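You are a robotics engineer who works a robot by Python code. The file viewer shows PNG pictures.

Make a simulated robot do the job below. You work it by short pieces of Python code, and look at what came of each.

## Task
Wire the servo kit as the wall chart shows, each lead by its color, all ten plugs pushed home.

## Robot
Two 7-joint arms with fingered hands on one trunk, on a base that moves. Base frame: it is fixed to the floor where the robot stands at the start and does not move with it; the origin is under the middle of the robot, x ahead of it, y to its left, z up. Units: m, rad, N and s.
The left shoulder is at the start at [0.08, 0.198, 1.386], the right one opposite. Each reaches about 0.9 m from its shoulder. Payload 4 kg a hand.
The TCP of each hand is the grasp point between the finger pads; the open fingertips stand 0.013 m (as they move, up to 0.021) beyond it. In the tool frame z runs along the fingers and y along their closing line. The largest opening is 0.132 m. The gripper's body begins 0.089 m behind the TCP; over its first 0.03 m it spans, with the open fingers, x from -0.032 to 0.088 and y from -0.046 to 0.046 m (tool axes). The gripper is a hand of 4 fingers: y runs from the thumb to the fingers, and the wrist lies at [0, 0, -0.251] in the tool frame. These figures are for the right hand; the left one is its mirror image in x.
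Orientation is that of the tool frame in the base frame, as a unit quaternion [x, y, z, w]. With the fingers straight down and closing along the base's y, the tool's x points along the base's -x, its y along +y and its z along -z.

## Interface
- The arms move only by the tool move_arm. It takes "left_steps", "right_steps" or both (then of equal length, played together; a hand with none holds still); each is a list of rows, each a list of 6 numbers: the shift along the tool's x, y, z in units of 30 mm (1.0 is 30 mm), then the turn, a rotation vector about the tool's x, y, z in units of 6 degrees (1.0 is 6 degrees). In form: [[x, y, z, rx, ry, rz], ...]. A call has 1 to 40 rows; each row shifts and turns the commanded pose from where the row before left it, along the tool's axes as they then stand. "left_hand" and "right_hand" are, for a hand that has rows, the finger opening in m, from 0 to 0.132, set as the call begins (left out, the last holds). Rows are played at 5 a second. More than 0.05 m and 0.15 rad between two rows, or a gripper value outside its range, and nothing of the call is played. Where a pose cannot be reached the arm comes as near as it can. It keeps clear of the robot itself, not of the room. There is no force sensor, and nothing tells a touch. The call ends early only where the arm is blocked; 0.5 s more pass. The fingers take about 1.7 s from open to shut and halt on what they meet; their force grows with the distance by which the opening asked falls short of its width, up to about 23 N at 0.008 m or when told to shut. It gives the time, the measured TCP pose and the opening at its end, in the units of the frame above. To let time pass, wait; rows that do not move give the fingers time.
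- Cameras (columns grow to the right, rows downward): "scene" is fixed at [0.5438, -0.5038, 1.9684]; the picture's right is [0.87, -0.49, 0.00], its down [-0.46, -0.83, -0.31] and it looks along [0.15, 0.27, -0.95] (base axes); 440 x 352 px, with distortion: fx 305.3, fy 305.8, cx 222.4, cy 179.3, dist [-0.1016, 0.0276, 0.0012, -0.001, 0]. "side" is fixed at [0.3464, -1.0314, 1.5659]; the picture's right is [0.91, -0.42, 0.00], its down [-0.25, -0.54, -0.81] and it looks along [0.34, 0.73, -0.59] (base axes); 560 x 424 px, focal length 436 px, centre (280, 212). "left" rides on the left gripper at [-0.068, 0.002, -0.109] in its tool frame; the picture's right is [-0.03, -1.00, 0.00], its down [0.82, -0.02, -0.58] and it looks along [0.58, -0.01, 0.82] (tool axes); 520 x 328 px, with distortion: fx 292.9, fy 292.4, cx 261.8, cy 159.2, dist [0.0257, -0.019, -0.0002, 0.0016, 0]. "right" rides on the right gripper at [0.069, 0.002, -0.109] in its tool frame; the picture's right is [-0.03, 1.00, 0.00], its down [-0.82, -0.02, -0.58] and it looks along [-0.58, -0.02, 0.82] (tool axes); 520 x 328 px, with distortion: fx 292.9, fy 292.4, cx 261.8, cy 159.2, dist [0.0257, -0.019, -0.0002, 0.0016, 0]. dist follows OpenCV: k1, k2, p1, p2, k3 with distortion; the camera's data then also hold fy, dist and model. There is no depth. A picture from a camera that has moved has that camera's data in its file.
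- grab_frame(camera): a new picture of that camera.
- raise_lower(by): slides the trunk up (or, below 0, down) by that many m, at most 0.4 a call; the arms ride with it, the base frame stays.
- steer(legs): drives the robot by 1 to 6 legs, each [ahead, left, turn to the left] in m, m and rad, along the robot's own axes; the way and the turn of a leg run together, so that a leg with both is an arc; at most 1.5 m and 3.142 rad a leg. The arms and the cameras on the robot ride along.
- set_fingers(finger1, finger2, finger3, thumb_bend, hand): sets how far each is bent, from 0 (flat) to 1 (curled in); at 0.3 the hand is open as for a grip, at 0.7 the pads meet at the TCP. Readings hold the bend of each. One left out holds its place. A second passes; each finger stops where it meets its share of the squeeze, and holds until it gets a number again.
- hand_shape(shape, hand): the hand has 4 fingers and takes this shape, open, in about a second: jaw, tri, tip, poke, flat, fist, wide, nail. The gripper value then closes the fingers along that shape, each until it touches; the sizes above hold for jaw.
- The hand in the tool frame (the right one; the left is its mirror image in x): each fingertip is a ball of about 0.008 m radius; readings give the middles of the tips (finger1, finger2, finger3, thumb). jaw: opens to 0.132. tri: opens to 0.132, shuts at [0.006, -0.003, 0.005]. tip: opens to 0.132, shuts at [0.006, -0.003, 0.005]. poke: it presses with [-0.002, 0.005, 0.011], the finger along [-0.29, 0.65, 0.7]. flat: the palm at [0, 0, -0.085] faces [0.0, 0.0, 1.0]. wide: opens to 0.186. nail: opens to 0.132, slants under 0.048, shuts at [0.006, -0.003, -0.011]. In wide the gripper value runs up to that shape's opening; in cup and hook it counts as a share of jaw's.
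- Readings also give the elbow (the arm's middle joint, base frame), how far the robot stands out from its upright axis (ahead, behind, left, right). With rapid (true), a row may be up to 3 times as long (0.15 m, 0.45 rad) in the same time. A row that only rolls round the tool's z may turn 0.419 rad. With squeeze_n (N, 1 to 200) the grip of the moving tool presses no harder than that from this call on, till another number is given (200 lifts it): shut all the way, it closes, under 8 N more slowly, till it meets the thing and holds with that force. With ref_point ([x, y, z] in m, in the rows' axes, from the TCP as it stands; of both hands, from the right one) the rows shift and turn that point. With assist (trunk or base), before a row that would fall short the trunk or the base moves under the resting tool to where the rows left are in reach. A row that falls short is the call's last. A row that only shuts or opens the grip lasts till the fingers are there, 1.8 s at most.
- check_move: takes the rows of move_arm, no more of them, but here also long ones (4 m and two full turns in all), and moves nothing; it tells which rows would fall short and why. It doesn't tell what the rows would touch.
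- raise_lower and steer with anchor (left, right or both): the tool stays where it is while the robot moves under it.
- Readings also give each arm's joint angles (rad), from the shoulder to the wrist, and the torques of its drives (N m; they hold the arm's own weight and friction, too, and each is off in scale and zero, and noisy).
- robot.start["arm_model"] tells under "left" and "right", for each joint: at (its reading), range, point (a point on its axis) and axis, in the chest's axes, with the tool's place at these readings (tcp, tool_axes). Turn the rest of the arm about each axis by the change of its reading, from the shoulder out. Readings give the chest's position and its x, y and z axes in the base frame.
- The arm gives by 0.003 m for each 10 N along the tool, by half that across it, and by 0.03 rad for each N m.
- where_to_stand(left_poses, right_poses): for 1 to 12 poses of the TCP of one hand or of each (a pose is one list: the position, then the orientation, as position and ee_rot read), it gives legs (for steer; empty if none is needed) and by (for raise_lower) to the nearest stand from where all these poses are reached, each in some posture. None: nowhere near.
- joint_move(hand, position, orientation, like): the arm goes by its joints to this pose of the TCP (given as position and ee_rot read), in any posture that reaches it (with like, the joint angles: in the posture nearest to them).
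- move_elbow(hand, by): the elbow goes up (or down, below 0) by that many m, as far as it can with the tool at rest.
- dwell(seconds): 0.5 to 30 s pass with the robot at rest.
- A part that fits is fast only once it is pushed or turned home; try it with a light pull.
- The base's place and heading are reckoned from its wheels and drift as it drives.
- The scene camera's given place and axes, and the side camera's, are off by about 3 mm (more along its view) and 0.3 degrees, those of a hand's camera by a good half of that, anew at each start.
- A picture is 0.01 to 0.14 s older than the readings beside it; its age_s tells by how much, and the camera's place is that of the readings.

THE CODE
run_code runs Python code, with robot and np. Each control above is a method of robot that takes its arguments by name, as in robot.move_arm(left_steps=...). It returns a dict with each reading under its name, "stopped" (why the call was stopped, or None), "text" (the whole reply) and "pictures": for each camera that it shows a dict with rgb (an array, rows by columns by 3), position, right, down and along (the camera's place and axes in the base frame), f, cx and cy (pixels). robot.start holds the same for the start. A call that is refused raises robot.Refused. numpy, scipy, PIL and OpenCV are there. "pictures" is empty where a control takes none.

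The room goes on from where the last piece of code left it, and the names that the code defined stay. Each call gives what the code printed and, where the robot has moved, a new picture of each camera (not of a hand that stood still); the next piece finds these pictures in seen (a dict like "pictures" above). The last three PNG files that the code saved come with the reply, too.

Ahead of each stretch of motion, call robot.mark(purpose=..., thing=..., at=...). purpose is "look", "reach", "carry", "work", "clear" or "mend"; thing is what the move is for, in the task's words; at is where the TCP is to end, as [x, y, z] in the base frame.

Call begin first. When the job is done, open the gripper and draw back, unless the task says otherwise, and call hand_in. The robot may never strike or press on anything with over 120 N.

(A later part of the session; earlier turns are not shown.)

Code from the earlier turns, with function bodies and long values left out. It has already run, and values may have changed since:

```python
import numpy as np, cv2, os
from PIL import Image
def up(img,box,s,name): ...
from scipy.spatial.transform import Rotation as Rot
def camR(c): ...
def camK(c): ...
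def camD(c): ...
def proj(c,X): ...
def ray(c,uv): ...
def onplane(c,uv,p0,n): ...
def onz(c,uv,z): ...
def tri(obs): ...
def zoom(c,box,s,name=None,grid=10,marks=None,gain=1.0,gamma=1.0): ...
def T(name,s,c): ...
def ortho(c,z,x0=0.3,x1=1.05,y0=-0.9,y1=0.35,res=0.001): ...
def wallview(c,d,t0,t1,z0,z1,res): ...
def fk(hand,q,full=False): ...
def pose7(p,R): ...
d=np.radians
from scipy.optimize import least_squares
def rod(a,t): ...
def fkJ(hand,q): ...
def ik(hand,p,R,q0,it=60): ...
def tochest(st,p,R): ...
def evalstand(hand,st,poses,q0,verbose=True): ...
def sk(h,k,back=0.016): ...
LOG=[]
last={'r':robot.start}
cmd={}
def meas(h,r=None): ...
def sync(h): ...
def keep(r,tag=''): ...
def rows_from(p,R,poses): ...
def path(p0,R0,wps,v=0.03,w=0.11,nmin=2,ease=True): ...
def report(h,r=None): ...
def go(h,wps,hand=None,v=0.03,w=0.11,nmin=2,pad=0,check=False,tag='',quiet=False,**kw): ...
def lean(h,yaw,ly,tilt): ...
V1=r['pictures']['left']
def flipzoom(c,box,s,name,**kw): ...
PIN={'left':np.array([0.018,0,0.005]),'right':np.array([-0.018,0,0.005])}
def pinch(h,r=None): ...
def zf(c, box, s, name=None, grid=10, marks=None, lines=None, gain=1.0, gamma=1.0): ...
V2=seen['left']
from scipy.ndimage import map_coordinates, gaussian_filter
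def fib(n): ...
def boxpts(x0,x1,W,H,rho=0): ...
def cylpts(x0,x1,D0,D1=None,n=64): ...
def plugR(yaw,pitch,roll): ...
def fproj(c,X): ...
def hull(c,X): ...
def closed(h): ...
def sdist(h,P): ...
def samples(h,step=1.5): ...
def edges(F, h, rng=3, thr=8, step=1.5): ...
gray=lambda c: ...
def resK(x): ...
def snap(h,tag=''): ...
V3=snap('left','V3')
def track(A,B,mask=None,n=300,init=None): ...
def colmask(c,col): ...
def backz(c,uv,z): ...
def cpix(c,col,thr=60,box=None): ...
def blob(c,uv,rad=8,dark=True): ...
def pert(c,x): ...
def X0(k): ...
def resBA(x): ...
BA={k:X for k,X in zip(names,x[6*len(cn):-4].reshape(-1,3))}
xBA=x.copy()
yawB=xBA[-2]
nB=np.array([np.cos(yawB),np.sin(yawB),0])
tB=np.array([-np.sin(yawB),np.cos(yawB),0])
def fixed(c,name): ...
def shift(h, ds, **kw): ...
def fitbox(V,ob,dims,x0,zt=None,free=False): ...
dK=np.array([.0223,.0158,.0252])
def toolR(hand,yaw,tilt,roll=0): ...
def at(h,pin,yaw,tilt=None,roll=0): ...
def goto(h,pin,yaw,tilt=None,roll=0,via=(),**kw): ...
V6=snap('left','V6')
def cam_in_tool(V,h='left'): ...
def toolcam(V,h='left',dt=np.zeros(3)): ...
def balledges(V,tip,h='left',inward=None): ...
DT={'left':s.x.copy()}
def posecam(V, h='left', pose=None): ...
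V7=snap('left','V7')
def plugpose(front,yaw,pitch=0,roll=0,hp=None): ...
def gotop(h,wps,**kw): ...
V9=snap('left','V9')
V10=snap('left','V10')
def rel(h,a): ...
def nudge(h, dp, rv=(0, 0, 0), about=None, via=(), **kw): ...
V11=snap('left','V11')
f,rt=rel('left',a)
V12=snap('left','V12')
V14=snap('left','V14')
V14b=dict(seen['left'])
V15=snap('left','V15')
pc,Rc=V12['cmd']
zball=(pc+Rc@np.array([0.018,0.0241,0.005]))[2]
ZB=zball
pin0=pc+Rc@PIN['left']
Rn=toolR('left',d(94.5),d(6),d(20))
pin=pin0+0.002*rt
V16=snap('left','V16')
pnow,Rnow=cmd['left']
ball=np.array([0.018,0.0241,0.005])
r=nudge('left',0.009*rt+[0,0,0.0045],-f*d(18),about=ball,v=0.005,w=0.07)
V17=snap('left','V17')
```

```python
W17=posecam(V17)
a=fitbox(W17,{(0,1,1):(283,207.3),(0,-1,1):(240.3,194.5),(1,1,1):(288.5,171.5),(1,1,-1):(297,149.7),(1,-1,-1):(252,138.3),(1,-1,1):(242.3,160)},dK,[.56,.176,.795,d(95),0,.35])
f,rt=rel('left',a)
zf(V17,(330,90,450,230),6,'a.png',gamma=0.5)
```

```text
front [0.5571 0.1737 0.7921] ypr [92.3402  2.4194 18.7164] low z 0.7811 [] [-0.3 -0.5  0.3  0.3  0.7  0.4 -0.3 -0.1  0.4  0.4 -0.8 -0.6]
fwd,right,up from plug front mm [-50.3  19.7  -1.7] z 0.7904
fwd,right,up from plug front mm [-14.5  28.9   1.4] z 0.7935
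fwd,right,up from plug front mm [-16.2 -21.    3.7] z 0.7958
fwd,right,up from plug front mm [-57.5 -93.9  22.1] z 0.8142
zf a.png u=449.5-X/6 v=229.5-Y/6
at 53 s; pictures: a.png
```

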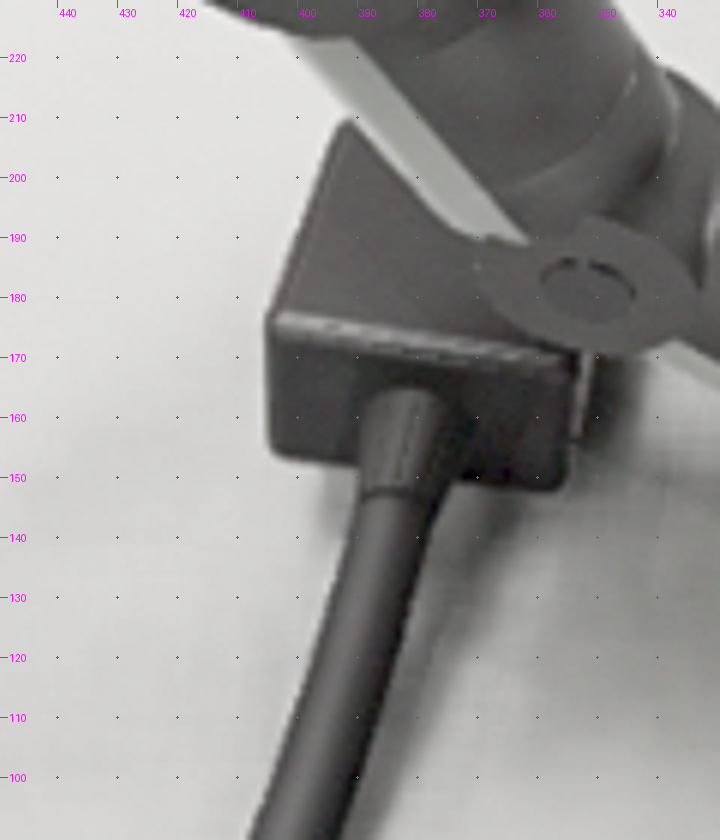

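```python
r=nudge('left',-0.0038*rt+0.0003*f+[0,0,-0.0004],f*d(3.6)+np.array([0,0,-d(1.8)]),v=0.005,w=0.05)
r=keep(robot.set_fingers(finger2=0.665,finger3=0.665,hand='left'));print(r['left_fingertips'],r['left_bend'])
V18=snap('left','V18')
r=nudge('left',[0,0,0.02],v=0.008);print(r['left_fingertips'],r['left_bend'])
V19=snap('left','V19')
Image.fromarray(np.hstack([np.array(zf(V,(200,120,320,230),6,None,gamma=0.5)) for V in (V18,V19)])).save('a.png')
```

```text
left t 53.7 stop None p [0.5604 0.1418 0.7971] err mm [-0.9  1.9 -0.8] rot err [-0.0032 -0.004   0.0035] open 0.1008 q [0.155, -0.08, 0.529, 1.361, 2.101, 2.419, 2.075] chest z 1.3132
[[-0.0185, 0.0128, 0.0048], [0.0183, 0.0177, 0.0054], [0.0185, -0.0191, 0.0067], [-0.0183, -0.1009, -0.015]] [0.67, 0.64, 0.63, 0.0]
left t 56.3 stop None p [0.5593 0.1427 0.8169] err mm [-2.   2.8 -1. ] rot err [0.0023 0.0017 0.0035] open 0.0997 q [0.152, -0.101, 0.604, 1.351, 2.018, 2.519, 1.993] chest z 1.3131
[[-0.0186, 0.0124, 0.0056], [0.0183, 0.0183, 0.0062], [0.0178, -0.0179, 0.0056], [-0.0183, -0.1009, -0.015]] [0.67, 0.64, 0.64, 0.0]
zf None u=319.5-X/6 v=229.5-Y/6
zf None u=319.5-X/6 v=229.5-Y/6
at 56 s; pictures: scene, left, side, a.png
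```

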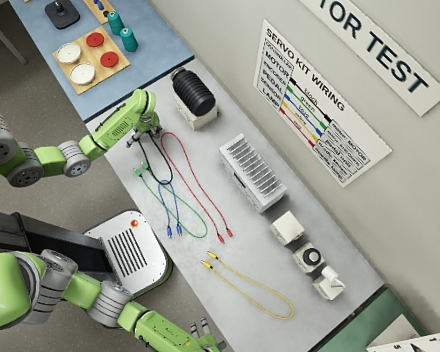

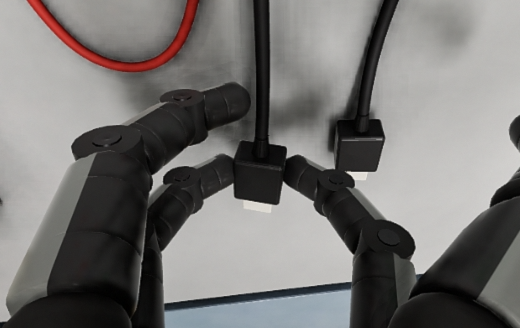

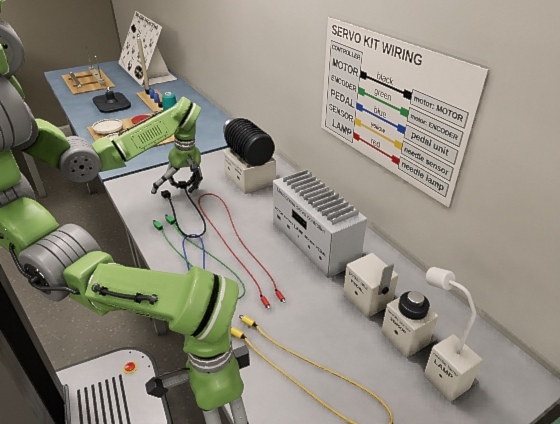

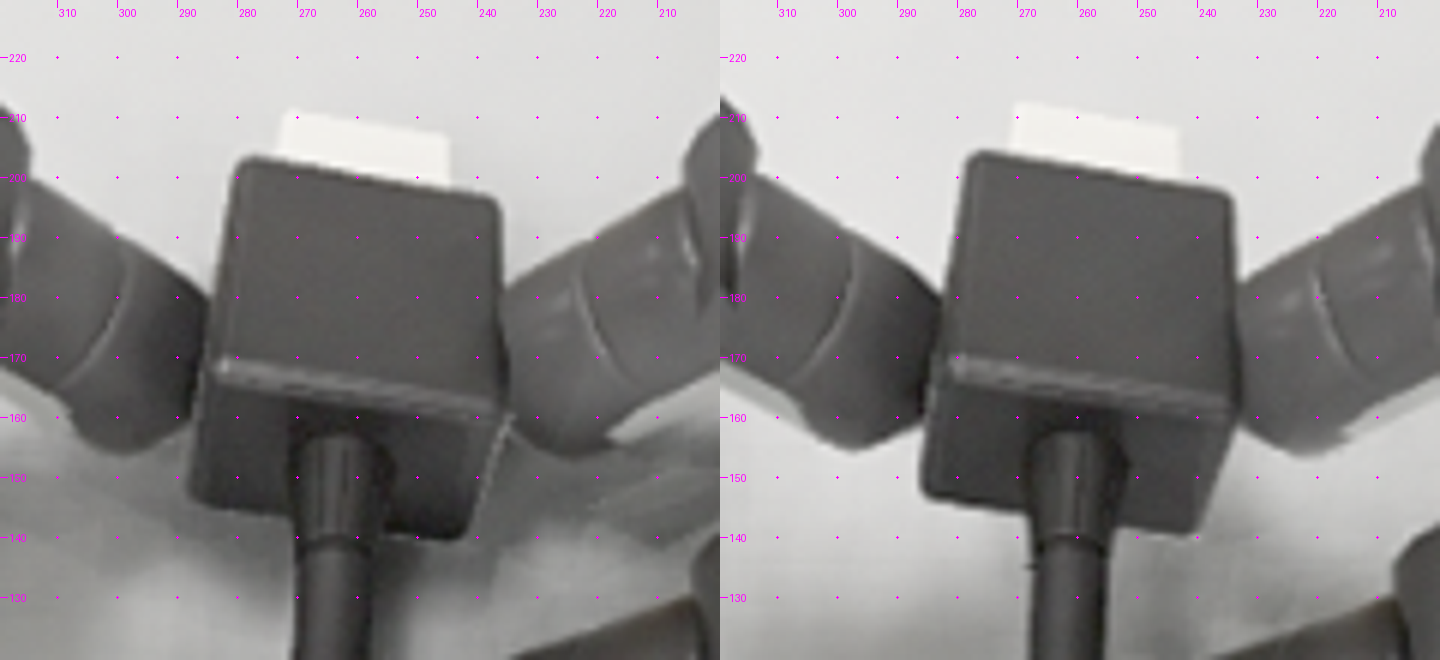

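```python
W19=posecam(V19)
a=fitbox(W19,{(0,1,1):(278.5,205),(0,-1,1):(233.8,197.8),(1,1,1):(281.8,168.5),(1,1,-1):(286.7,146.7),(1,-1,-1):(239.7,139.8),(1,-1,1):(233,160.5)},dK,[.56,.176,.815,d(95),0,.3])
p,R=meas('left');HP=(R.T@(a[:3]-p),R.T@plugR(*a[3:6]));print(HP)
for t in last['r']['left_fingertips'][:3]: print('in plug frame mm',np.round(1e3*HP[1].T@(np.array(t)-HP[0]),1))
robot.mark(purpose='carry',thing='black lead to controller MOTOR',at=[float(v) for v in plugpose(BA['cMOT'],yawB)[0]])
r=keep(robot.set_fingers(finger1=0.0,hand='left'));print(r['left_fingertips'])
wps=[plugpose([0.585,0.135,0.845],d(78),0,d(14)),plugpose([0.635,0.02,0.855],d(45),0,d(7))]
r=gotop('left',wps,v=0.02,w=0.09);print(r['left_fingertips'])
V20=snap('left','V20')
```

```text
front [0.5568 0.1757 0.8126] ypr [92.1622  0.4258 15.6118] low z 0.8020 [] [-0.6  0.2  0.2  0.2  0.4 -0.1 -0.5 -0.6  1.  -0.1 -0.4  0.5]
(array([ 0.0324, -0.0003,  0.0079]), array([[ 0.9935,  0.0329,  0.1092],
       [ 0.0137, -0.9849,  0.1724],
       [ 0.1132, -0.1697, -0.979 ]]))
in plug frame mm [-50.7 -13.8  -1.1]
in plug frame mm [-13.9 -18.5   3.3]
in plug frame mm [-15.   17.2  -2.4]
[[-0.0185, 0.0548, 0.0083], [0.0175, 0.0184, 0.0073], [0.0178, -0.0179, 0.0056], [-0.0183, -0.1009, -0.015]]
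left t 60.6 stop None p [ 0.6122 -0.005   0.8598] err mm [-1.7  1.5 -0.5] rot err [-0.0021 -0.0003 -0.0007] open 0.1503 q [-0.18, -0.115, 0.682, 1.405, 2.192, 2.367, 1.641] chest z 1.3132
[[-0.0177, 0.063, 0.0059], [0.0175, 0.0184, 0.0073], [0.0178, -0.0179, 0.0056], [-0.0183, -0.1009, -0.015]]
at 61 s; pictures: scene, left, side
```

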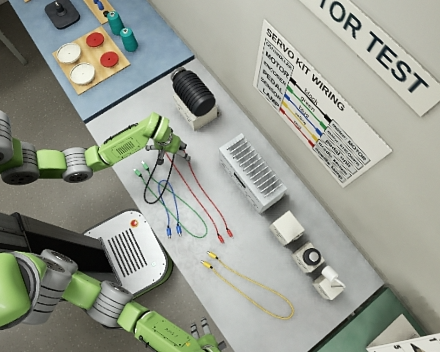

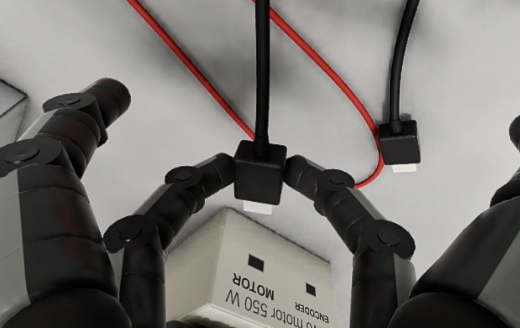

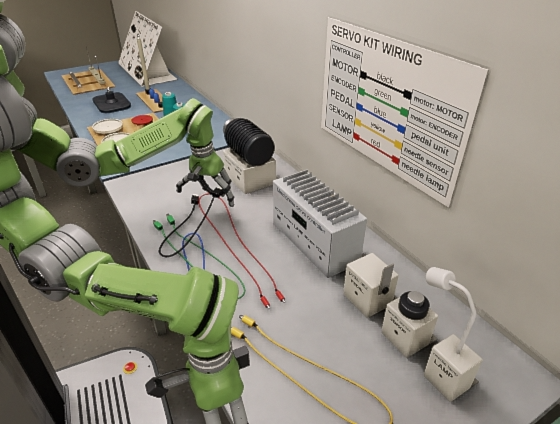

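```python
wps=[plugpose([0.675,-0.09,0.847],d(18),0,d(2)),plugpose(BA['cMOT']-0.06*nB+[0,0,0.002],yawB)]
gotop('left',wps,check=True)
r=gotop('left',wps,v=0.018,w=0.08);print(r['left_fingertips'])
V21=snap('left','V21');zf(V21,(130,120,380,310),5,'a.png',gamma=0.7)
```

```text
9 rows every row is in reach
left fingertips at the last pose, as now bent (base frame): [[0.658, -0.213, 0.835], [0.687, -0.164, 0.83], [0.683, -0.129, 0.825], [0.634, -0.05, 0.826]]
left t 63.7 stop None p [ 0.6653 -0.1482  0.8319] err mm [-2.5  1.4 -0.4] rot err [0.0003 0.0058 0.0024] open 0.1502 q [-0.36, 0.206, 0.463, 1.152, 2.571, 2.014, 1.417] chest z 1.3133
[[-0.0177, 0.063, 0.0059], [0.0175, 0.0184, 0.0073], [0.0178, -0.0179, 0.0056], [-0.0183, -0.1009, -0.015]]
zf a.png u=379.5-X/5 v=309.5-Y/5
at 64 s; pictures: scene, left, side, a.png
```

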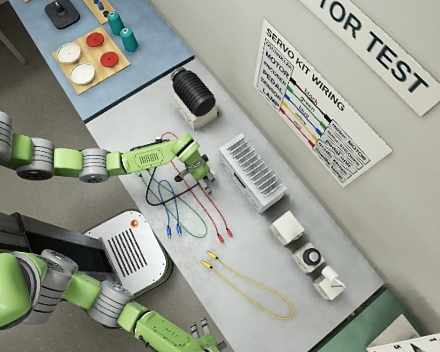

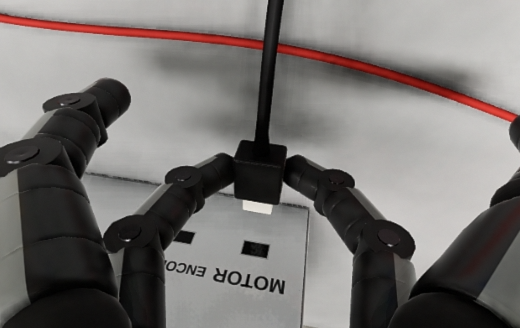

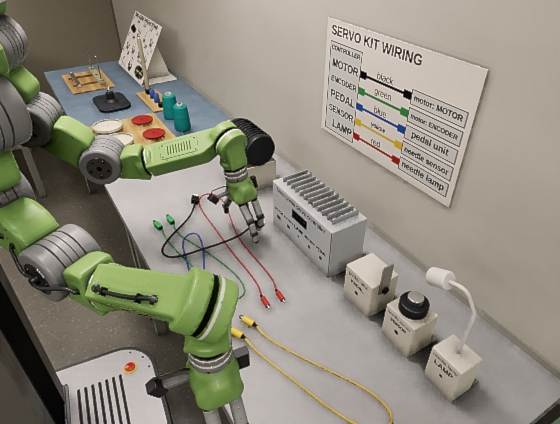

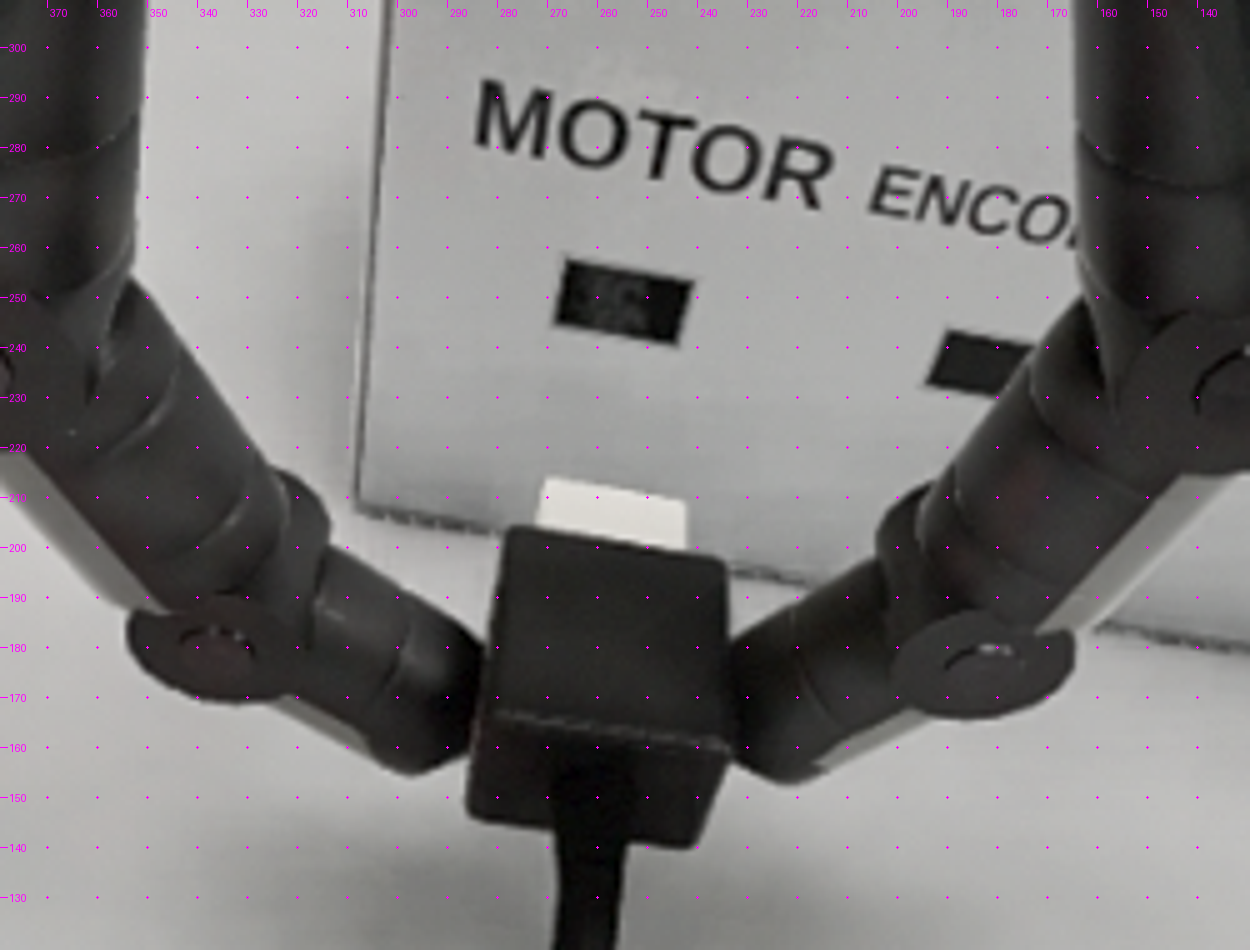

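```python
def avgcam(V,h='left'):
    # mean of the two noisy sources of the camera pose, with the mount correction
    c1=posecam(V,h);p,R=meas(h,V['r']);c=dict(V);c['position']=0.5*(c1['position']+np.array(V['position'])+R@DT[h])
    M=0.5*(camR(c1)+camR(V));c['right'],c['down'],c['along']=M;return c
V1['r']=LOG[[t for t,_ in LOG].index('look1')-1][1]
def linefit(E):
    m=E.mean(0);u,s,vt=np.linalg.svd(E-m);n=vt[1]
    for _ in range(3):
        e=(E-m)@n;k=np.abs(e)<max(2.5*e.std(),0.1);m=E[k].mean(0);n=np.linalg.svd(E[k]-m)[2][1]
    return np.r_[n,-n@m]
def edgeline(F,a,b,rng=2.5,trim=2.0,step=0.5):
    # half-level crossing along the normals of the segment a-b
    a=np.array(a,float);b=np.array(b,float);Lg=np.linalg.norm(b-a);t=(b-a)/Lg;n=np.array([t[1],-t[0]]);E=[];ss=np.arange(-rng,rng+.01,.1)
    for u in np.arange(trim,Lg-trim+1e-6,step):
        Q=a+u*t+ss[:,None]*n;v=map_coordinates(F,[Q[:,1],Q[:,0]],order=1);lo,hi=v[:4].mean(),v[-4:].mean()
        w=np.clip((v-lo)/(hi-lo+1e-9),-.2,1.2);E.append(a+u*t+(rng-w.mean()*2*rng)*n)
    return np.array(E)
def quad(V,cs,F=None,it=2):
    F=gray(V) if F is None else F;cs=np.array(cs,float)
    for _ in range(it):
        ls=[linefit(edgeline(F,cs[i],cs[(i+1)%4])) for i in range(4)]
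        cs=np.array([(lambda x:x[:2]/x[2])(np.cross(ls[i-1],ls[i])) for i in range(4)])
    return cs
dW=xBA[-1]
def wallxy(c,uv,dw=None):
    X=onplane(c,uv,nB*(dW if dw is None else dw),nB);return np.array([X@tB,X[2]])
Q={}
# corner order: top-left, top-right, bottom-right, bottom-left as seen upright
Q['V21']=quad(V21,[(266,257.6),(240.6,253.3),(244,240),(269,244.6)])
Q['V9']=quad(V9,[(267.6,255.3),(243.4,248.3),(248,236.8),(272,243.5)])
Q['V1']=quad(V1,[(73.5,162.2),(55,162),(58.3,152.2),(76.3,152.4)])
for k,V in [('V21',V21),('V9',V9),('V1',V1)]:
    c=avgcam(V);w=np.array([wallxy(c,u) for u in Q[k]]);print(k,Q[k].ravel().round(2),'centre',w.mean(0),'w,h mm',1e3*(w[[0,3],0].mean()-w[[1,2],0].mean()),1e3*(w[[0,1],1].mean()-w[[2,3],1].mean()))
print(tri([(avgcam(V),Q[k].mean(0)) for k,V in [('V21',V21),('V9',V9),('V1',V1)]]))
ims=[]
for V in (V21,V9,V1): ims.append(np.array(wallview(avgcam(V),dW,-0.31,-0.18,0.77,0.87,0.00025)))
Image.fromarray(np.hstack(ims)).save('a.png')
zf(V21,(225,135,295,265),10,'b.png',gamma=0.6,lines=[closed(Q['V21'])])
```

```text
V21 [266.42 257.97 240.44 253.34 244.1  240.05 269.11 244.54] centre [-0.2261  0.8239] w,h mm 17.306805730771064 10.206719610490133
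V9 [267.56 255.54 242.8  248.09 248.61 236.33 272.32 243.19] centre [-0.2265  0.8244] w,h mm 17.25702718851735 10.096836318654322
V1 [ 73.13 162.2   54.91 161.87  58.55 152.27  76.34 152.64] centre [-0.225   0.8238] w,h mm 17.207539239967485 10.257186134119411
(array([ 0.7607, -0.1379,  0.823 ]), [array([-0.5,  0.2]), array([ 0.5, -0.2]), array([-0.1,  0. ])])
zf b.png u=294.5-X/10 v=264.5-Y/10
at 64 s; pictures: a.png, b.png
```

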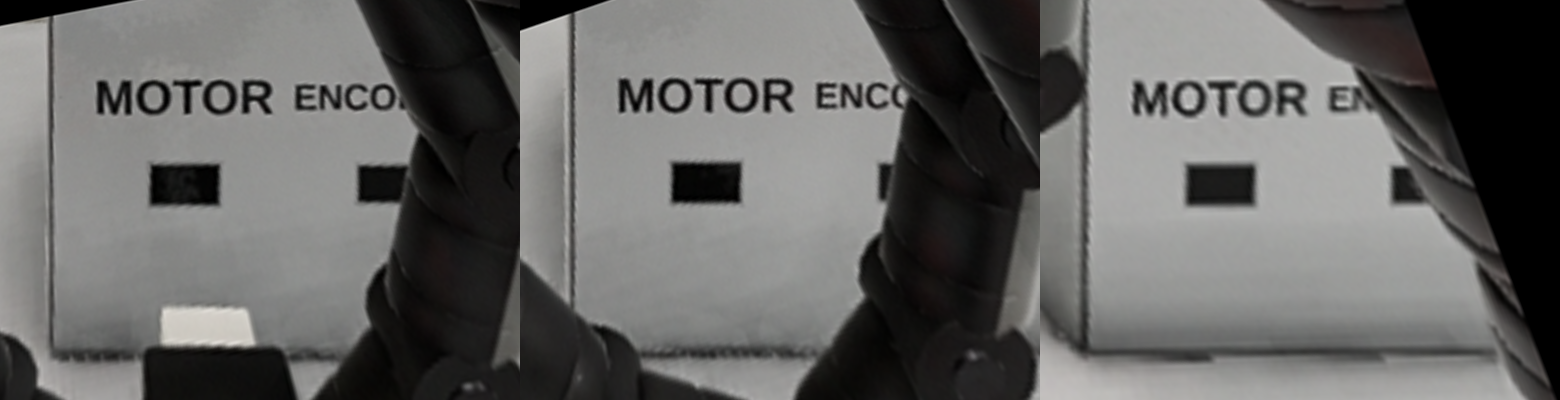

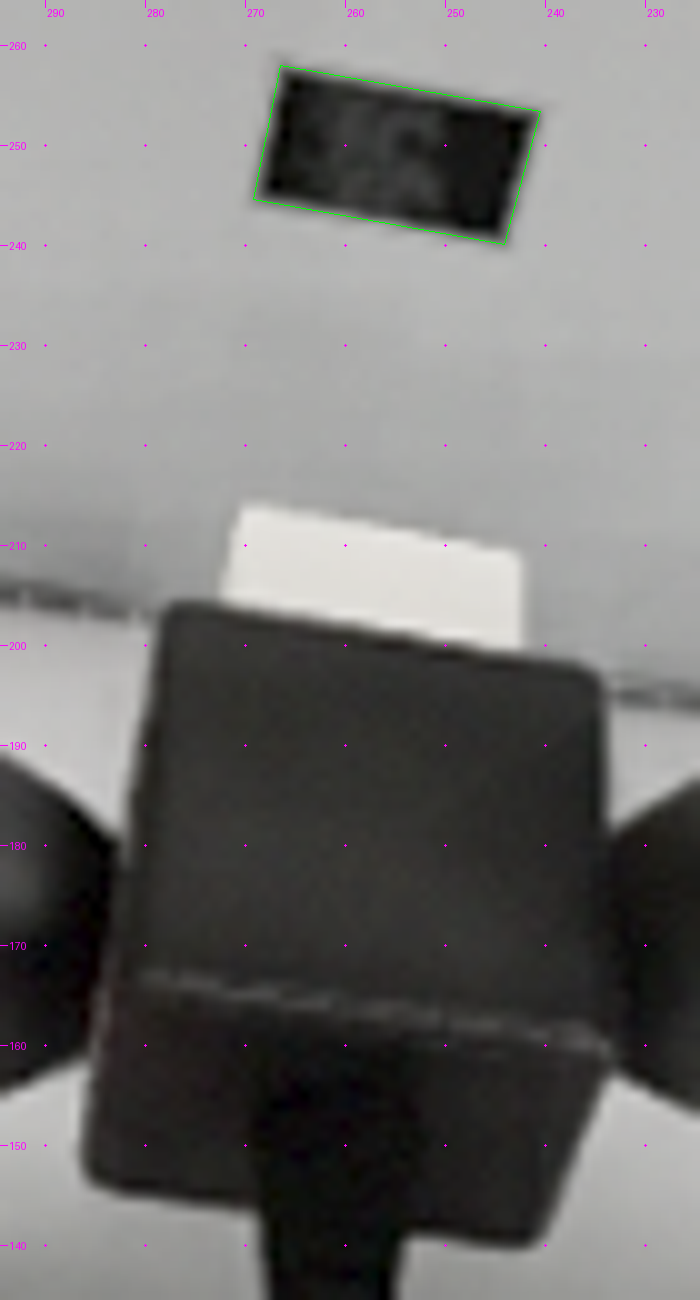

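```python
def rbox_hull(c,p,R,x0,x1,W,H,rho): return hull(c,p+boxpts(x0,x1,W,H,rho)@R.T)
def body_edges(V,c,p,R,dims,F=None,rng=2.5,thr=14,bright=110):
    W,H,Lb,rho=dims[:4];F=-gray(V) if F is None else F;h=rbox_hull(c,p,R,-Lb,0,W,H,rho);P_,N=samples(h,1.0);G=gray(V)
    outv=map_coordinates(G,[(P_+3*N)[:,1],(P_+3*N)[:,0]],order=1)
    E=[];ss=np.arange(-rng,rng+.01,.1)
    for q,n,o in zip(P_,N,outv):
        if o<bright: continue
        for it in range(2):
            Qq=q+ss[:,None]*n;v=map_coordinates(F,[Qq[:,1],Qq[:,0]],order=1);lo,hi=v[:4].mean(),v[-4:].mean()
            if lo-hi<2*thr: break
            w=np.clip((v-lo)/(hi-lo),-.1,1.1);q=q+(rng-w.mean()*2*rng)*n
        else: E.append(q)
    return np.array(E)
# epochs: plug pose guesses; views; hand-picked nose tip corners (sy,sz)
ep={'a':([.549,.19,.795,d(92),0,d(44)],{'V2':{(1,1):(260.7,152.3),(-1,1):(243.3,137.2),(1,-1):(270.3,143.7)},'V3':{}}),
    'b':([.505,.189,.795,d(95),0,d(43)],{'V2':{(1,1):(333,154.3),(-1,1):(313.3,142.2)},'V3':{(1,1):(384.5,164.6),(-1,1):(361.3,151.3)}}),
    'c':([.5505,.1737,.795,d(94.3),0,d(43.6)],{'V10':{(1,1):(255,183),(-1,1):(234.3,174),(1,-1):(262.5,175)},'V11':{(1,1):(266,215.8),(-1,1):(242.7,203.3)},'V12':{}}),
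    'd':([.557,.1737,.792,d(92.3),d(2),d(18.7)],{'V17':{(1,1):(275.3,214),(-1,1):(249.3,206.3)}}),
    'e':([.528,.1825,.796,d(102),0,d(44)],{'V6':{(1,1):(255.3,175.8),(-1,1):(232.7,170)},'V7':{(1,1):(266.5,206.8),(-1,1):(241.2,199.3)}})}
VV={'V2':V2,'V3':V3,'V6':V6,'V7':V7,'V10':V10,'V11':V11,'V12':V12,'V17':V17};vn=list(VV);AC={k:avgcam(V) for k,V in VV.items()};en=list(ep)
cen={('a','V2'):(257,112.5),('a','V3'):(312,121.8),('b','V2'):(335.3,113.5),('b','V3'):(393,123),('c','V10'):(247.3,141.5),('c','V11'):(259,171),('c','V12'):(259,174.5),('d','V17'):(268,172.7),('e','V6'):(246.5,135),('e','V7'):(257,166.5)}
dm=np.array([.023,.0165,.026,.0015,.0155,.0085,.011])
def unpack(x): return x[:7],x[7],{k:x[8+6*i:14+6*i] for i,k in enumerate(en)},{k:x[8+6*len(en)+6*i:14+6*len(en)+6*i] for i,k in enumerate(vn)}
x=np.r_[dm,0.7817,np.concatenate([ep[k][0] for k in en]),np.zeros(6*len(vn))]
def resP(x,EE=None):
    dm,zt,ps,cs=unpack(x);out=[(zt-0.7817)/0.0007]
    for k in vn: out+=list(cs[k][:3]/0.0007)+list(cs[k][3:]/0.0015)
    cc={k:pert(AC[k],cs[k]) for k in vn};bp=boxpts(-dm[2],0,dm[0],dm[1],dm[3])
    for e in en:
        p=ps[e][:3];R=plugR(*ps[e][3:]);X=p+bp@R.T
        out.append(((p+boxpts(-dm[2],0,dm[0],dm[1])@R.T)[:,2].min()-zt+0.0003)/0.0004)
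        for k,no in ep[e][1].items():
            if EE is None: out+=list((fproj(cc[k],p+R@[-dm[2]/2,0,0])[0]-cen[e,k])/0.3)
            else: out+=list(sdist(hull(cc[k],X),EE[e,k])/0.5)
            if EE is not None:
                for (sy,sz),uv in no.items(): out+=list((fproj(cc[k],p+R@[dm[6],sy*dm[4]/2,sz*dm[5]/2])[0]-uv)/0.3)
    if EE is None: out+=list((x-x00)/1e-2)+list((x[:7]-x00[:7])/1e-5)
    return np.array(out)
x00=x.copy();x=least_squares(resP,x,x_scale=1e-3).x
for it in range(2):
    dm,zt,ps,cs=unpack(x);EE={(e,k):body_edges(VV[k],pert(AC[k],cs[k]),ps[e][:3],plugR(*ps[e][3:]),dm) for e in en for k in ep[e][1]}
    s=least_squares(resP,x,args=(EE,),x_scale=1e-3,loss='soft_l1',max_nfev=25);x=s.x
    dm,zt,ps,cs=unpack(x);print(dm*1e3,zt,s.cost,len(s.fun))
print(np.sqrt(np.diag(np.linalg.inv(s.jac.T@s.jac)))[:8]*1e3)
for e in en:print(e,ps[e][:3],np.degrees(ps[e][3:]))
ims=[]
for e,k in [('a','V2'),('c','V11'),('d','V17')]:
    c=pert(AC[k],cs[k]);p=ps[e][:3];R=plugR(*ps[e][3:]);u=np.array(cen[e,k]).astype(int)
    ims.append(np.array(zf(VV[k],(u[0]-40,u[1]-50,u[0]+40,u[1]+50),7,None,gamma=.6,lines=[closed(rbox_hull(c,p,R,-dm[2],0,dm[0],dm[1],dm[3])),(closed(rbox_hull(c,p,R,0,dm[6],dm[4],dm[5],0)),(255,0,0))])))
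Image.fromarray(np.hstack(ims)).save('a.png')
```

```text
[23.0697 16.3529 26.8972  1.7236 14.8518  8.1759 11.6862] 0.7817818567506832 40.074538103100714 1166
[23.0567 16.3348 26.881   1.7029 14.8482  8.1835 11.6703] 0.7817856861045263 41.85034609318335 1183
[0.1614 0.1467 0.2382 0.1434 0.1466 0.1967 0.1893 0.6901]
a [0.5476 0.1845 0.7957] [91.9792  1.5361 44.7221]
b [0.506  0.1839 0.796 ] [95.7016 -1.5584 43.2822]
c [0.5512 0.1733 0.7953] [94.6123  1.379  43.3663]
d [0.557  0.1755 0.7928] [92.8463  2.1414 19.4817]
e [0.5275 0.184  0.7954] [102.4055   0.8433  44.7996]
zf None u=296.5-X/7 v=161.5-Y/7
zf None u=298.5-X/7 v=220.5-Y/7
zf None u=307.5-X/7 v=221.5-Y/7
at 64 s; pictures: a.png
```

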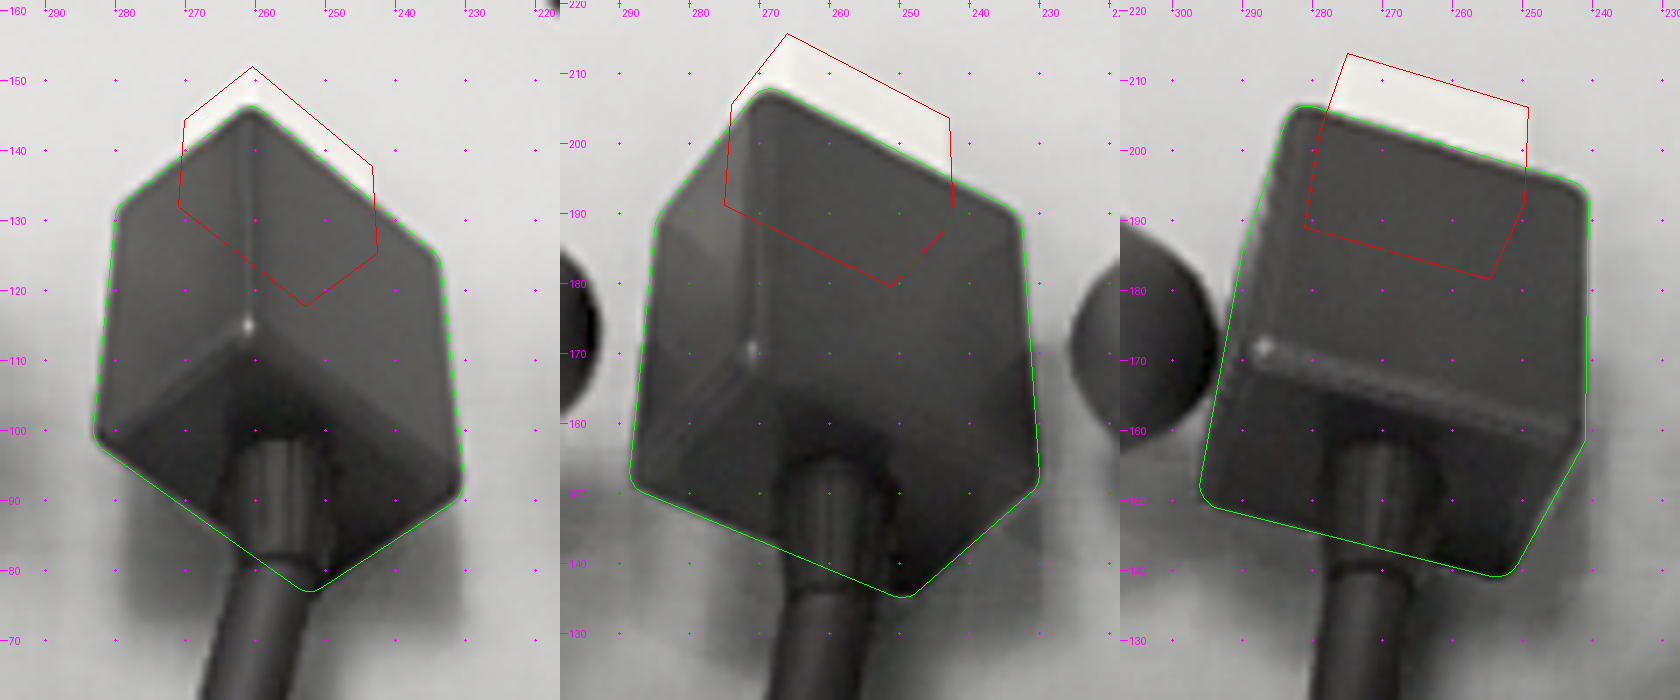

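```python
DIM={'black':dict(kind='rect',W=.02306,H=.01633,L=.0269,rho=.0017,w=.01485,h=.0082,l=.0117)}
def parts(D):
    if D['kind']=='rect': return boxpts(-D['L'],0,D['W'],D['H'],D['rho']),boxpts(0,D['l'],D['w'],D['h'])
    return np.vstack([cylpts(-D['L']+D['rho'],-D['rho'],D['W']),cylpts(-D['L'],0,D['W']-2*D['rho'])]),cylpts(0,D['l'],D['w'])
def step_edges(F,P_,N,rng,thr):
    E=[];ss=np.arange(-rng,rng+.01,.1)
    for q,n in zip(P_,N):
        q0=q
        for it in range(3):
            Qq=q+ss[:,None]*n;v=map_coordinates(F,[Qq[:,1],Qq[:,0]],order=1);lo,hi=v[:4].mean(),v[-4:].mean()
            if lo-hi<thr: break
            w=np.clip((v-lo)/(hi-lo),-.1,1.1);q=q+(rng-w.mean()*2*rng)*n
        else: E.append(q)
    return np.array(E).reshape(-1,2)
def plug_edges(V,c,p,R,col,nose=True):
    D=DIM[col];B,Nn=parts(D);hb=hull(c,p+B@R.T);hn=hull(c,p+Nn@R.T);G=gray(V)
    P_,N=samples(hb,1.0)
    if col=='black':
        o=map_coordinates(G,[(P_+3*N)[:,1],(P_+3*N)[:,0]],order=1);k=o>100;Eb=step_edges(-G,P_[k],N[k],2.5,40)
    else: Eb=step_edges(colF(V,col),P_,N,2.5,25)
    En=np.zeros((0,2))
    if nose:
        P_,N=samples(hn,0.7);k=sdist(hb,P_)>2.0;En=step_edges(G,P_[k],N[k],2.0,18)
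    return Eb,En
def fitplug(V,c,col,p0,R0,nose=True,prior=(.004,.1),it=3,show=None,s=8):
    B,Nn=parts(DIM[col]);x=np.zeros(6);mk=lambda x:(p0+x[:3],R0@Rot.from_rotvec(x[3:]).as_matrix())
    for _ in range(it):
        Eb,En=plug_edges(V,c,*mk(x),col,nose)
        def f(x):
            p,R=mk(x);return np.r_[sdist(hull(c,p+B@R.T),Eb)/.4,sdist(hull(c,p+Nn@R.T),En)/.4 if len(En) else [],x[:3]/prior[0],x[3:]/prior[1]]
        sol=least_squares(f,x,x_scale=1e-3,loss='soft_l1');x=sol.x
    p,R=mk(x);print('plug fit: pts',len(Eb),len(En),'rms px %.2f'%(0.4*np.sqrt(np.mean(sol.fun[:-6]**2))),'change mm',np.round(1e3*x[:3],2),'deg',np.round(np.degrees(x[3:]),1))
    if show:
        u=fproj(c,p+R@[-.008,0,0])[0].astype(int);zf(V,(u[0]-55,u[1]-55,u[0]+55,u[1]+70),s,show,gamma=.7,lines=[closed(hull(c,p+B@R.T)),(closed(hull(c,p+Nn@R.T)),(255,0,0))])
    return p,R
tc=lambda V,h='left':toolcam(V,h,DT[h])
HP19=fitplug(V19,tc(V19),'black',*HP)
HP=fitplug(V21,tc(V21),'black',*HP19,show='a.png')
for t in last['r']['left_fingertips'][1:3]: print('tip in plug frame mm',np.round(1e3*HP[1].T@(np.array(t)-HP[0]),1))
# wall features by rectified patch matching
def wallpt(t,z,dw,yw=None):
    yw=yawB if yw is None else yw;return np.array([np.cos(yw)*dw-np.sin(yw)*t,np.sin(yw)*dw+np.cos(yw)*t,z])
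def patch(c,t,z,dw,hw,hh,res=0.0002):
    ts=t-np.arange(-hw,hw+1e-9,res);zs=z-np.arange(-hh,hh+1e-9,res);Z,Tt=np.meshgrid(zs,ts,indexing='ij')
    X=nB*dw+Tt.ravel()[:,None]*tB+Z.ravel()[:,None]*np.array([0,0,1.]);uv=fproj(c,X).reshape(Z.shape+(2,))
    return map_coordinates(gray(c),[uv[...,1],uv[...,0]],order=3,mode='nearest').astype(np.float32)
def match(cref,c,t,z,dw,hw=.0045,hh=.0065,srch=.003,res=0.0002):
    A=patch(cref,t,z,dw,hw,hh,res);Bq=patch(c,t,z,dw,hw+srch,hh+srch,res);m=cv2.matchTemplate(Bq,A,cv2.TM_CCOEFF_NORMED);j,i=np.unravel_index(m.argmax(),m.shape)
    if not(0<i<m.shape[1]-1 and 0<j<m.shape[0]-1): return None,0
    sp=lambda a,b,c_:0.5*(a-c_)/(a-2*b+c_);di=i+sp(*m[j,i-1:i+2])-(m.shape[1]-1)/2;dj=j+sp(*m[j-1:j+2,i])-(m.shape[0]-1)/2
    return fproj(c,wallpt(t-di*res,z-dj*res,dw))[0],m.max()
def wallBA(cs,feats,dw,ref=0,minq=0.9,sig=(0.0007,0.0015),verbose=True):
    # cs: cameras with pictures; feats: (t,z,hw,hh) in the reference view
    ob=[]
    for j,(t,z,hw,hh) in enumerate(feats):
        o={ref:fproj(cs[ref],wallpt(t,z,dw))[0]}
        for i,c in enumerate(cs):
            if i!=ref:
                u,q=match(cs[ref],c,t,z,dw,hw,hh)
                if q>minq:o[i]=u
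        ob.append(o)
    n=len(cs)
    def f(x):
        cc=[pert(c,x[6*i:6*i+6]) for i,c in enumerate(cs)];F_=x[6*n+2:].reshape(-1,2);out=[(x[6*n]-dw)/.005,(x[6*n+1]-yawB)/.004]
        for i in range(n): out+=list(x[6*i:6*i+3]/sig[0])+list(x[6*i+3:6*i+6]/sig[1])
        for (t,z),o in zip(F_,ob):
            X=wallpt(t,z,x[6*n],x[6*n+1])
            for i,u in o.items(): out+=list((fproj(cc[i],X)[0]-u)/0.15)
        return np.array(out)
    s=least_squares(f,np.r_[np.zeros(6*n),dw,yawB,np.array(feats)[:,:2].ravel()],x_scale=1e-3,loss='soft_l1');x=s.x
    if verbose: print('wall',x[6*n:6*n+2],'seen',[sum(i in o for o in ob) for i in range(n)],'cost %.1f/%d'%(s.cost,len(s.fun)),'cam shifts mm',np.round(1e3*x[:6*n].reshape(n,6)[:,:3],1).tolist())
    return [pert(c,x[6*i:6*i+6]) for i,c in enumerate(cs)],x[6*n],x[6*n+1]
featsM=[(-0.2261,0.8235,.011,.0075),(-0.2085,0.8455,.0055,.0065),(-0.217,0.8455,.0045,.0065),(-0.226,0.8455,.0045,.0065),(-0.235,0.8455,.0045,.0065),(-0.244,0.8455,.0045,.0065),(-0.256,0.8455,.004,.005),(-0.263,0.8455,.0035,.005),(-0.2695,0.8235,.003,.007),(-0.198,0.7835,.005,.005)]
cs,dw,yw=wallBA([avgcam(V) for V in (V21,V9,V1)],featsM,0.7385)
def offsets(c,V,hp,col,sock,yw,h='left'):
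    # plug tip against the socket, through the refined camera c
    Rt=camR(c).T@camR(tc(V,h));pt=c['position']-Rt@tc(V,h)['position'];tip=pt+Rt@(hp[0]+hp[1]@[DIM[col]['l'],0,0]);Rw=plugR(yw,0,0)
    e=Rw.T@(tip-sock);Rrel=Rw.T@Rt@hp[1];ypr=Rot.from_matrix(Rrel).as_euler('ZYX')
    print('tip from socket (in, left, up) mm',np.round(1e3*e,2),'yaw,pitch(down),roll deg',np.round(np.degrees(ypr),1));return e,Rrel
nW=np.array([np.cos(yw),np.sin(yw),0]);sock=onplane(cs[0],Q['V21'].mean(0),nW*dw,nW);print(sock)
w=np.array([onplane(cs[0],u,nW*dw,nW) for u in Q['V21']]);print(np.linalg.norm(w[0]-w[1]),np.linalg.norm(w[1]-w[2]),w[:,2])
e,Rrel=offsets(cs[0],V21,HP,'black',sock,yw)
```

```text
plug fit: pts 121 58 rms px 0.15 change mm [0.89 0.1  0.63] deg [ 0.2  1.6 -0.2]
plug fit: pts 129 63 rms px 0.19 change mm [ 0.34  0.01 -0.17] deg [ 0.1 -3.3  0.2]
zf a.png u=312.5-X/8 v=249.5-Y/8
tip in plug frame mm [-15.8 -18.7   3. ]
tip in plug frame mm [-16.4  17.3  -1.7]
wall [0.7369 0.1196] seen [10, 9, 8] cost 3.8/74 cam shifts mm [[0.7, 0.0, -0.2], [-0.0, 0.4, -0.3], [-0.5, -0.4, 0.5]]
[ 0.7587 -0.1377  0.8242]
0.017233289551866576 0.010225794869244473 [0.8292 0.8293 0.819  0.8191]
tip from socket (in, left, up) mm [-48.21   0.84   3.06] yaw,pitch(down),roll deg [-0.1 -1.3  0.5]
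at 64 s; pictures: a.png
```

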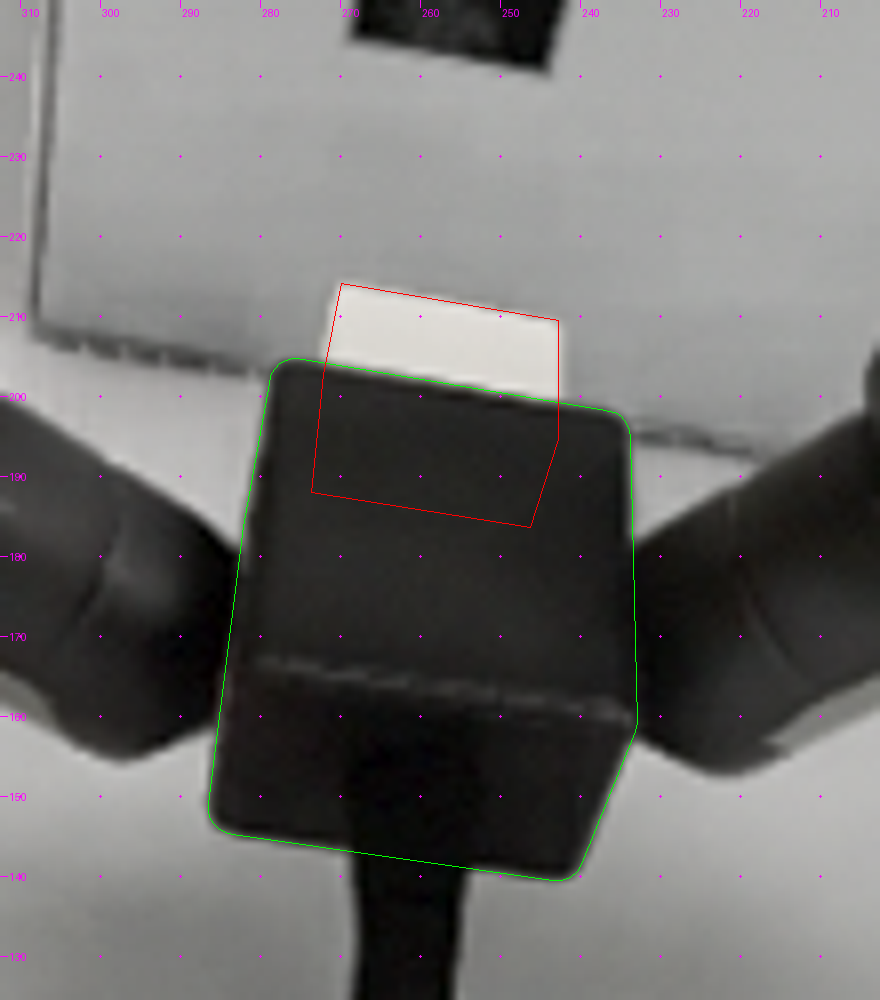

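```python
def tipof(hp,col): return hp[0]+hp[1]@[DIM[col]['l'],0,0]
def approach(h,e,Rrel,hp,col,gap,yw,rot=1.0,**kw):
    Rw=plugR(yw,0,0);dp=Rw@(np.array([-gap,0,0])-e);rv=-rot*(Rw@Rot.from_matrix(Rrel).as_rotvec())
    lat=dp-(dp@Rw[:,0])*Rw[:,0];via=[lat+0.55*(dp-lat)] if abs(dp@Rw[:,0])>0.01 else []
    return nudge(h,dp,rv,about=tipof(hp,col),via=via,**kw)
r=approach('left',e,Rrel,HP,'black',0.007,yw,rot=0.7,v=0.01)
V22=snap('left','V22')
HP=fitplug(V22,tc(V22),'black',*HP)
cs,dw,yw=wallBA([avgcam(V) for V in (V21,V22,V9,V1)],featsM[1:],0.7375)
nW=np.array([np.cos(yw),np.sin(yw),0]);sock=onplane(cs[0],Q['V21'].mean(0),nW*dw,nW);print(sock)
e,Rrel=offsets(cs[1],V22,HP,'black',sock,yw)
def showins(V,c,hp,col,sock,yw,name,h='left',size=None,s=9):
    B,Nn=parts(DIM[col]);t=tc(V,h);u=fproj(t,tipof(hp,col))[0].astype(int);Rw=plugR(yw,0,0);D=DIM[col]
    so=(boxpts(0,1e-6,size[0],size[1]) if D['kind']=='rect' else cylpts(0,1e-6,size[0])) if size else None
    ln=[closed(hull(t,hp[0]+B@hp[1].T)),(closed(hull(t,hp[0]+Nn@hp[1].T)),(255,0,0))]
    if size: ln.append((closed(hull(c,sock+so@Rw.T)),(0,160,255)))
    a=zf(V,(u[0]-40,u[1]-45,u[0]+40,u[1]+45),s,None,gamma=.7,lines=ln);b=zf(V,(u[0]-40,u[1]-45,u[0]+40,u[1]+45),s,None,gamma=.7,grid=0)
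    Image.fromarray(np.hstack([np.array(a),np.array(b)])).save(name)
showins(V22,cs[1],HP,'black',sock,yw,'a.png',size=(.01725,.0102))
```

```text
left t 65.4 stop None p [ 0.7095 -0.1448  0.8289] err mm [ 0.6  0.7 -1.1] rot err [ 0.0018 -0.0059 -0.0009] open 0.1502 q [-0.318, 0.379, 0.374, 0.995, 2.635, 1.92, 1.421] chest z 1.3134
plug fit: pts 54 64 rms px 0.22 change mm [ 0.07 -0.06 -0.03] deg [ 0.1 -0.7  0.2]
wall [0.7377 0.1198] seen [9, 6, 8, 7] cost 3.9/86 cam shifts mm [[0.8, -0.2, -0.3], [-0.3, 0.2, 0.4], [0.1, 0.2, -0.4], [-0.4, -0.2, 0.3]]
[ 0.7597 -0.1379  0.8236]
tip from socket (in, left, up) mm [-6.26  0.19  1.51] yaw,pitch(down),roll deg [ 0.1 -1.7  0.2]
zf None u=296.5-X/9 v=250.5-Y/9
zf None u=296.5-X/9 v=250.5-Y/9
at 65 s; pictures: scene, left, side, a.png
```

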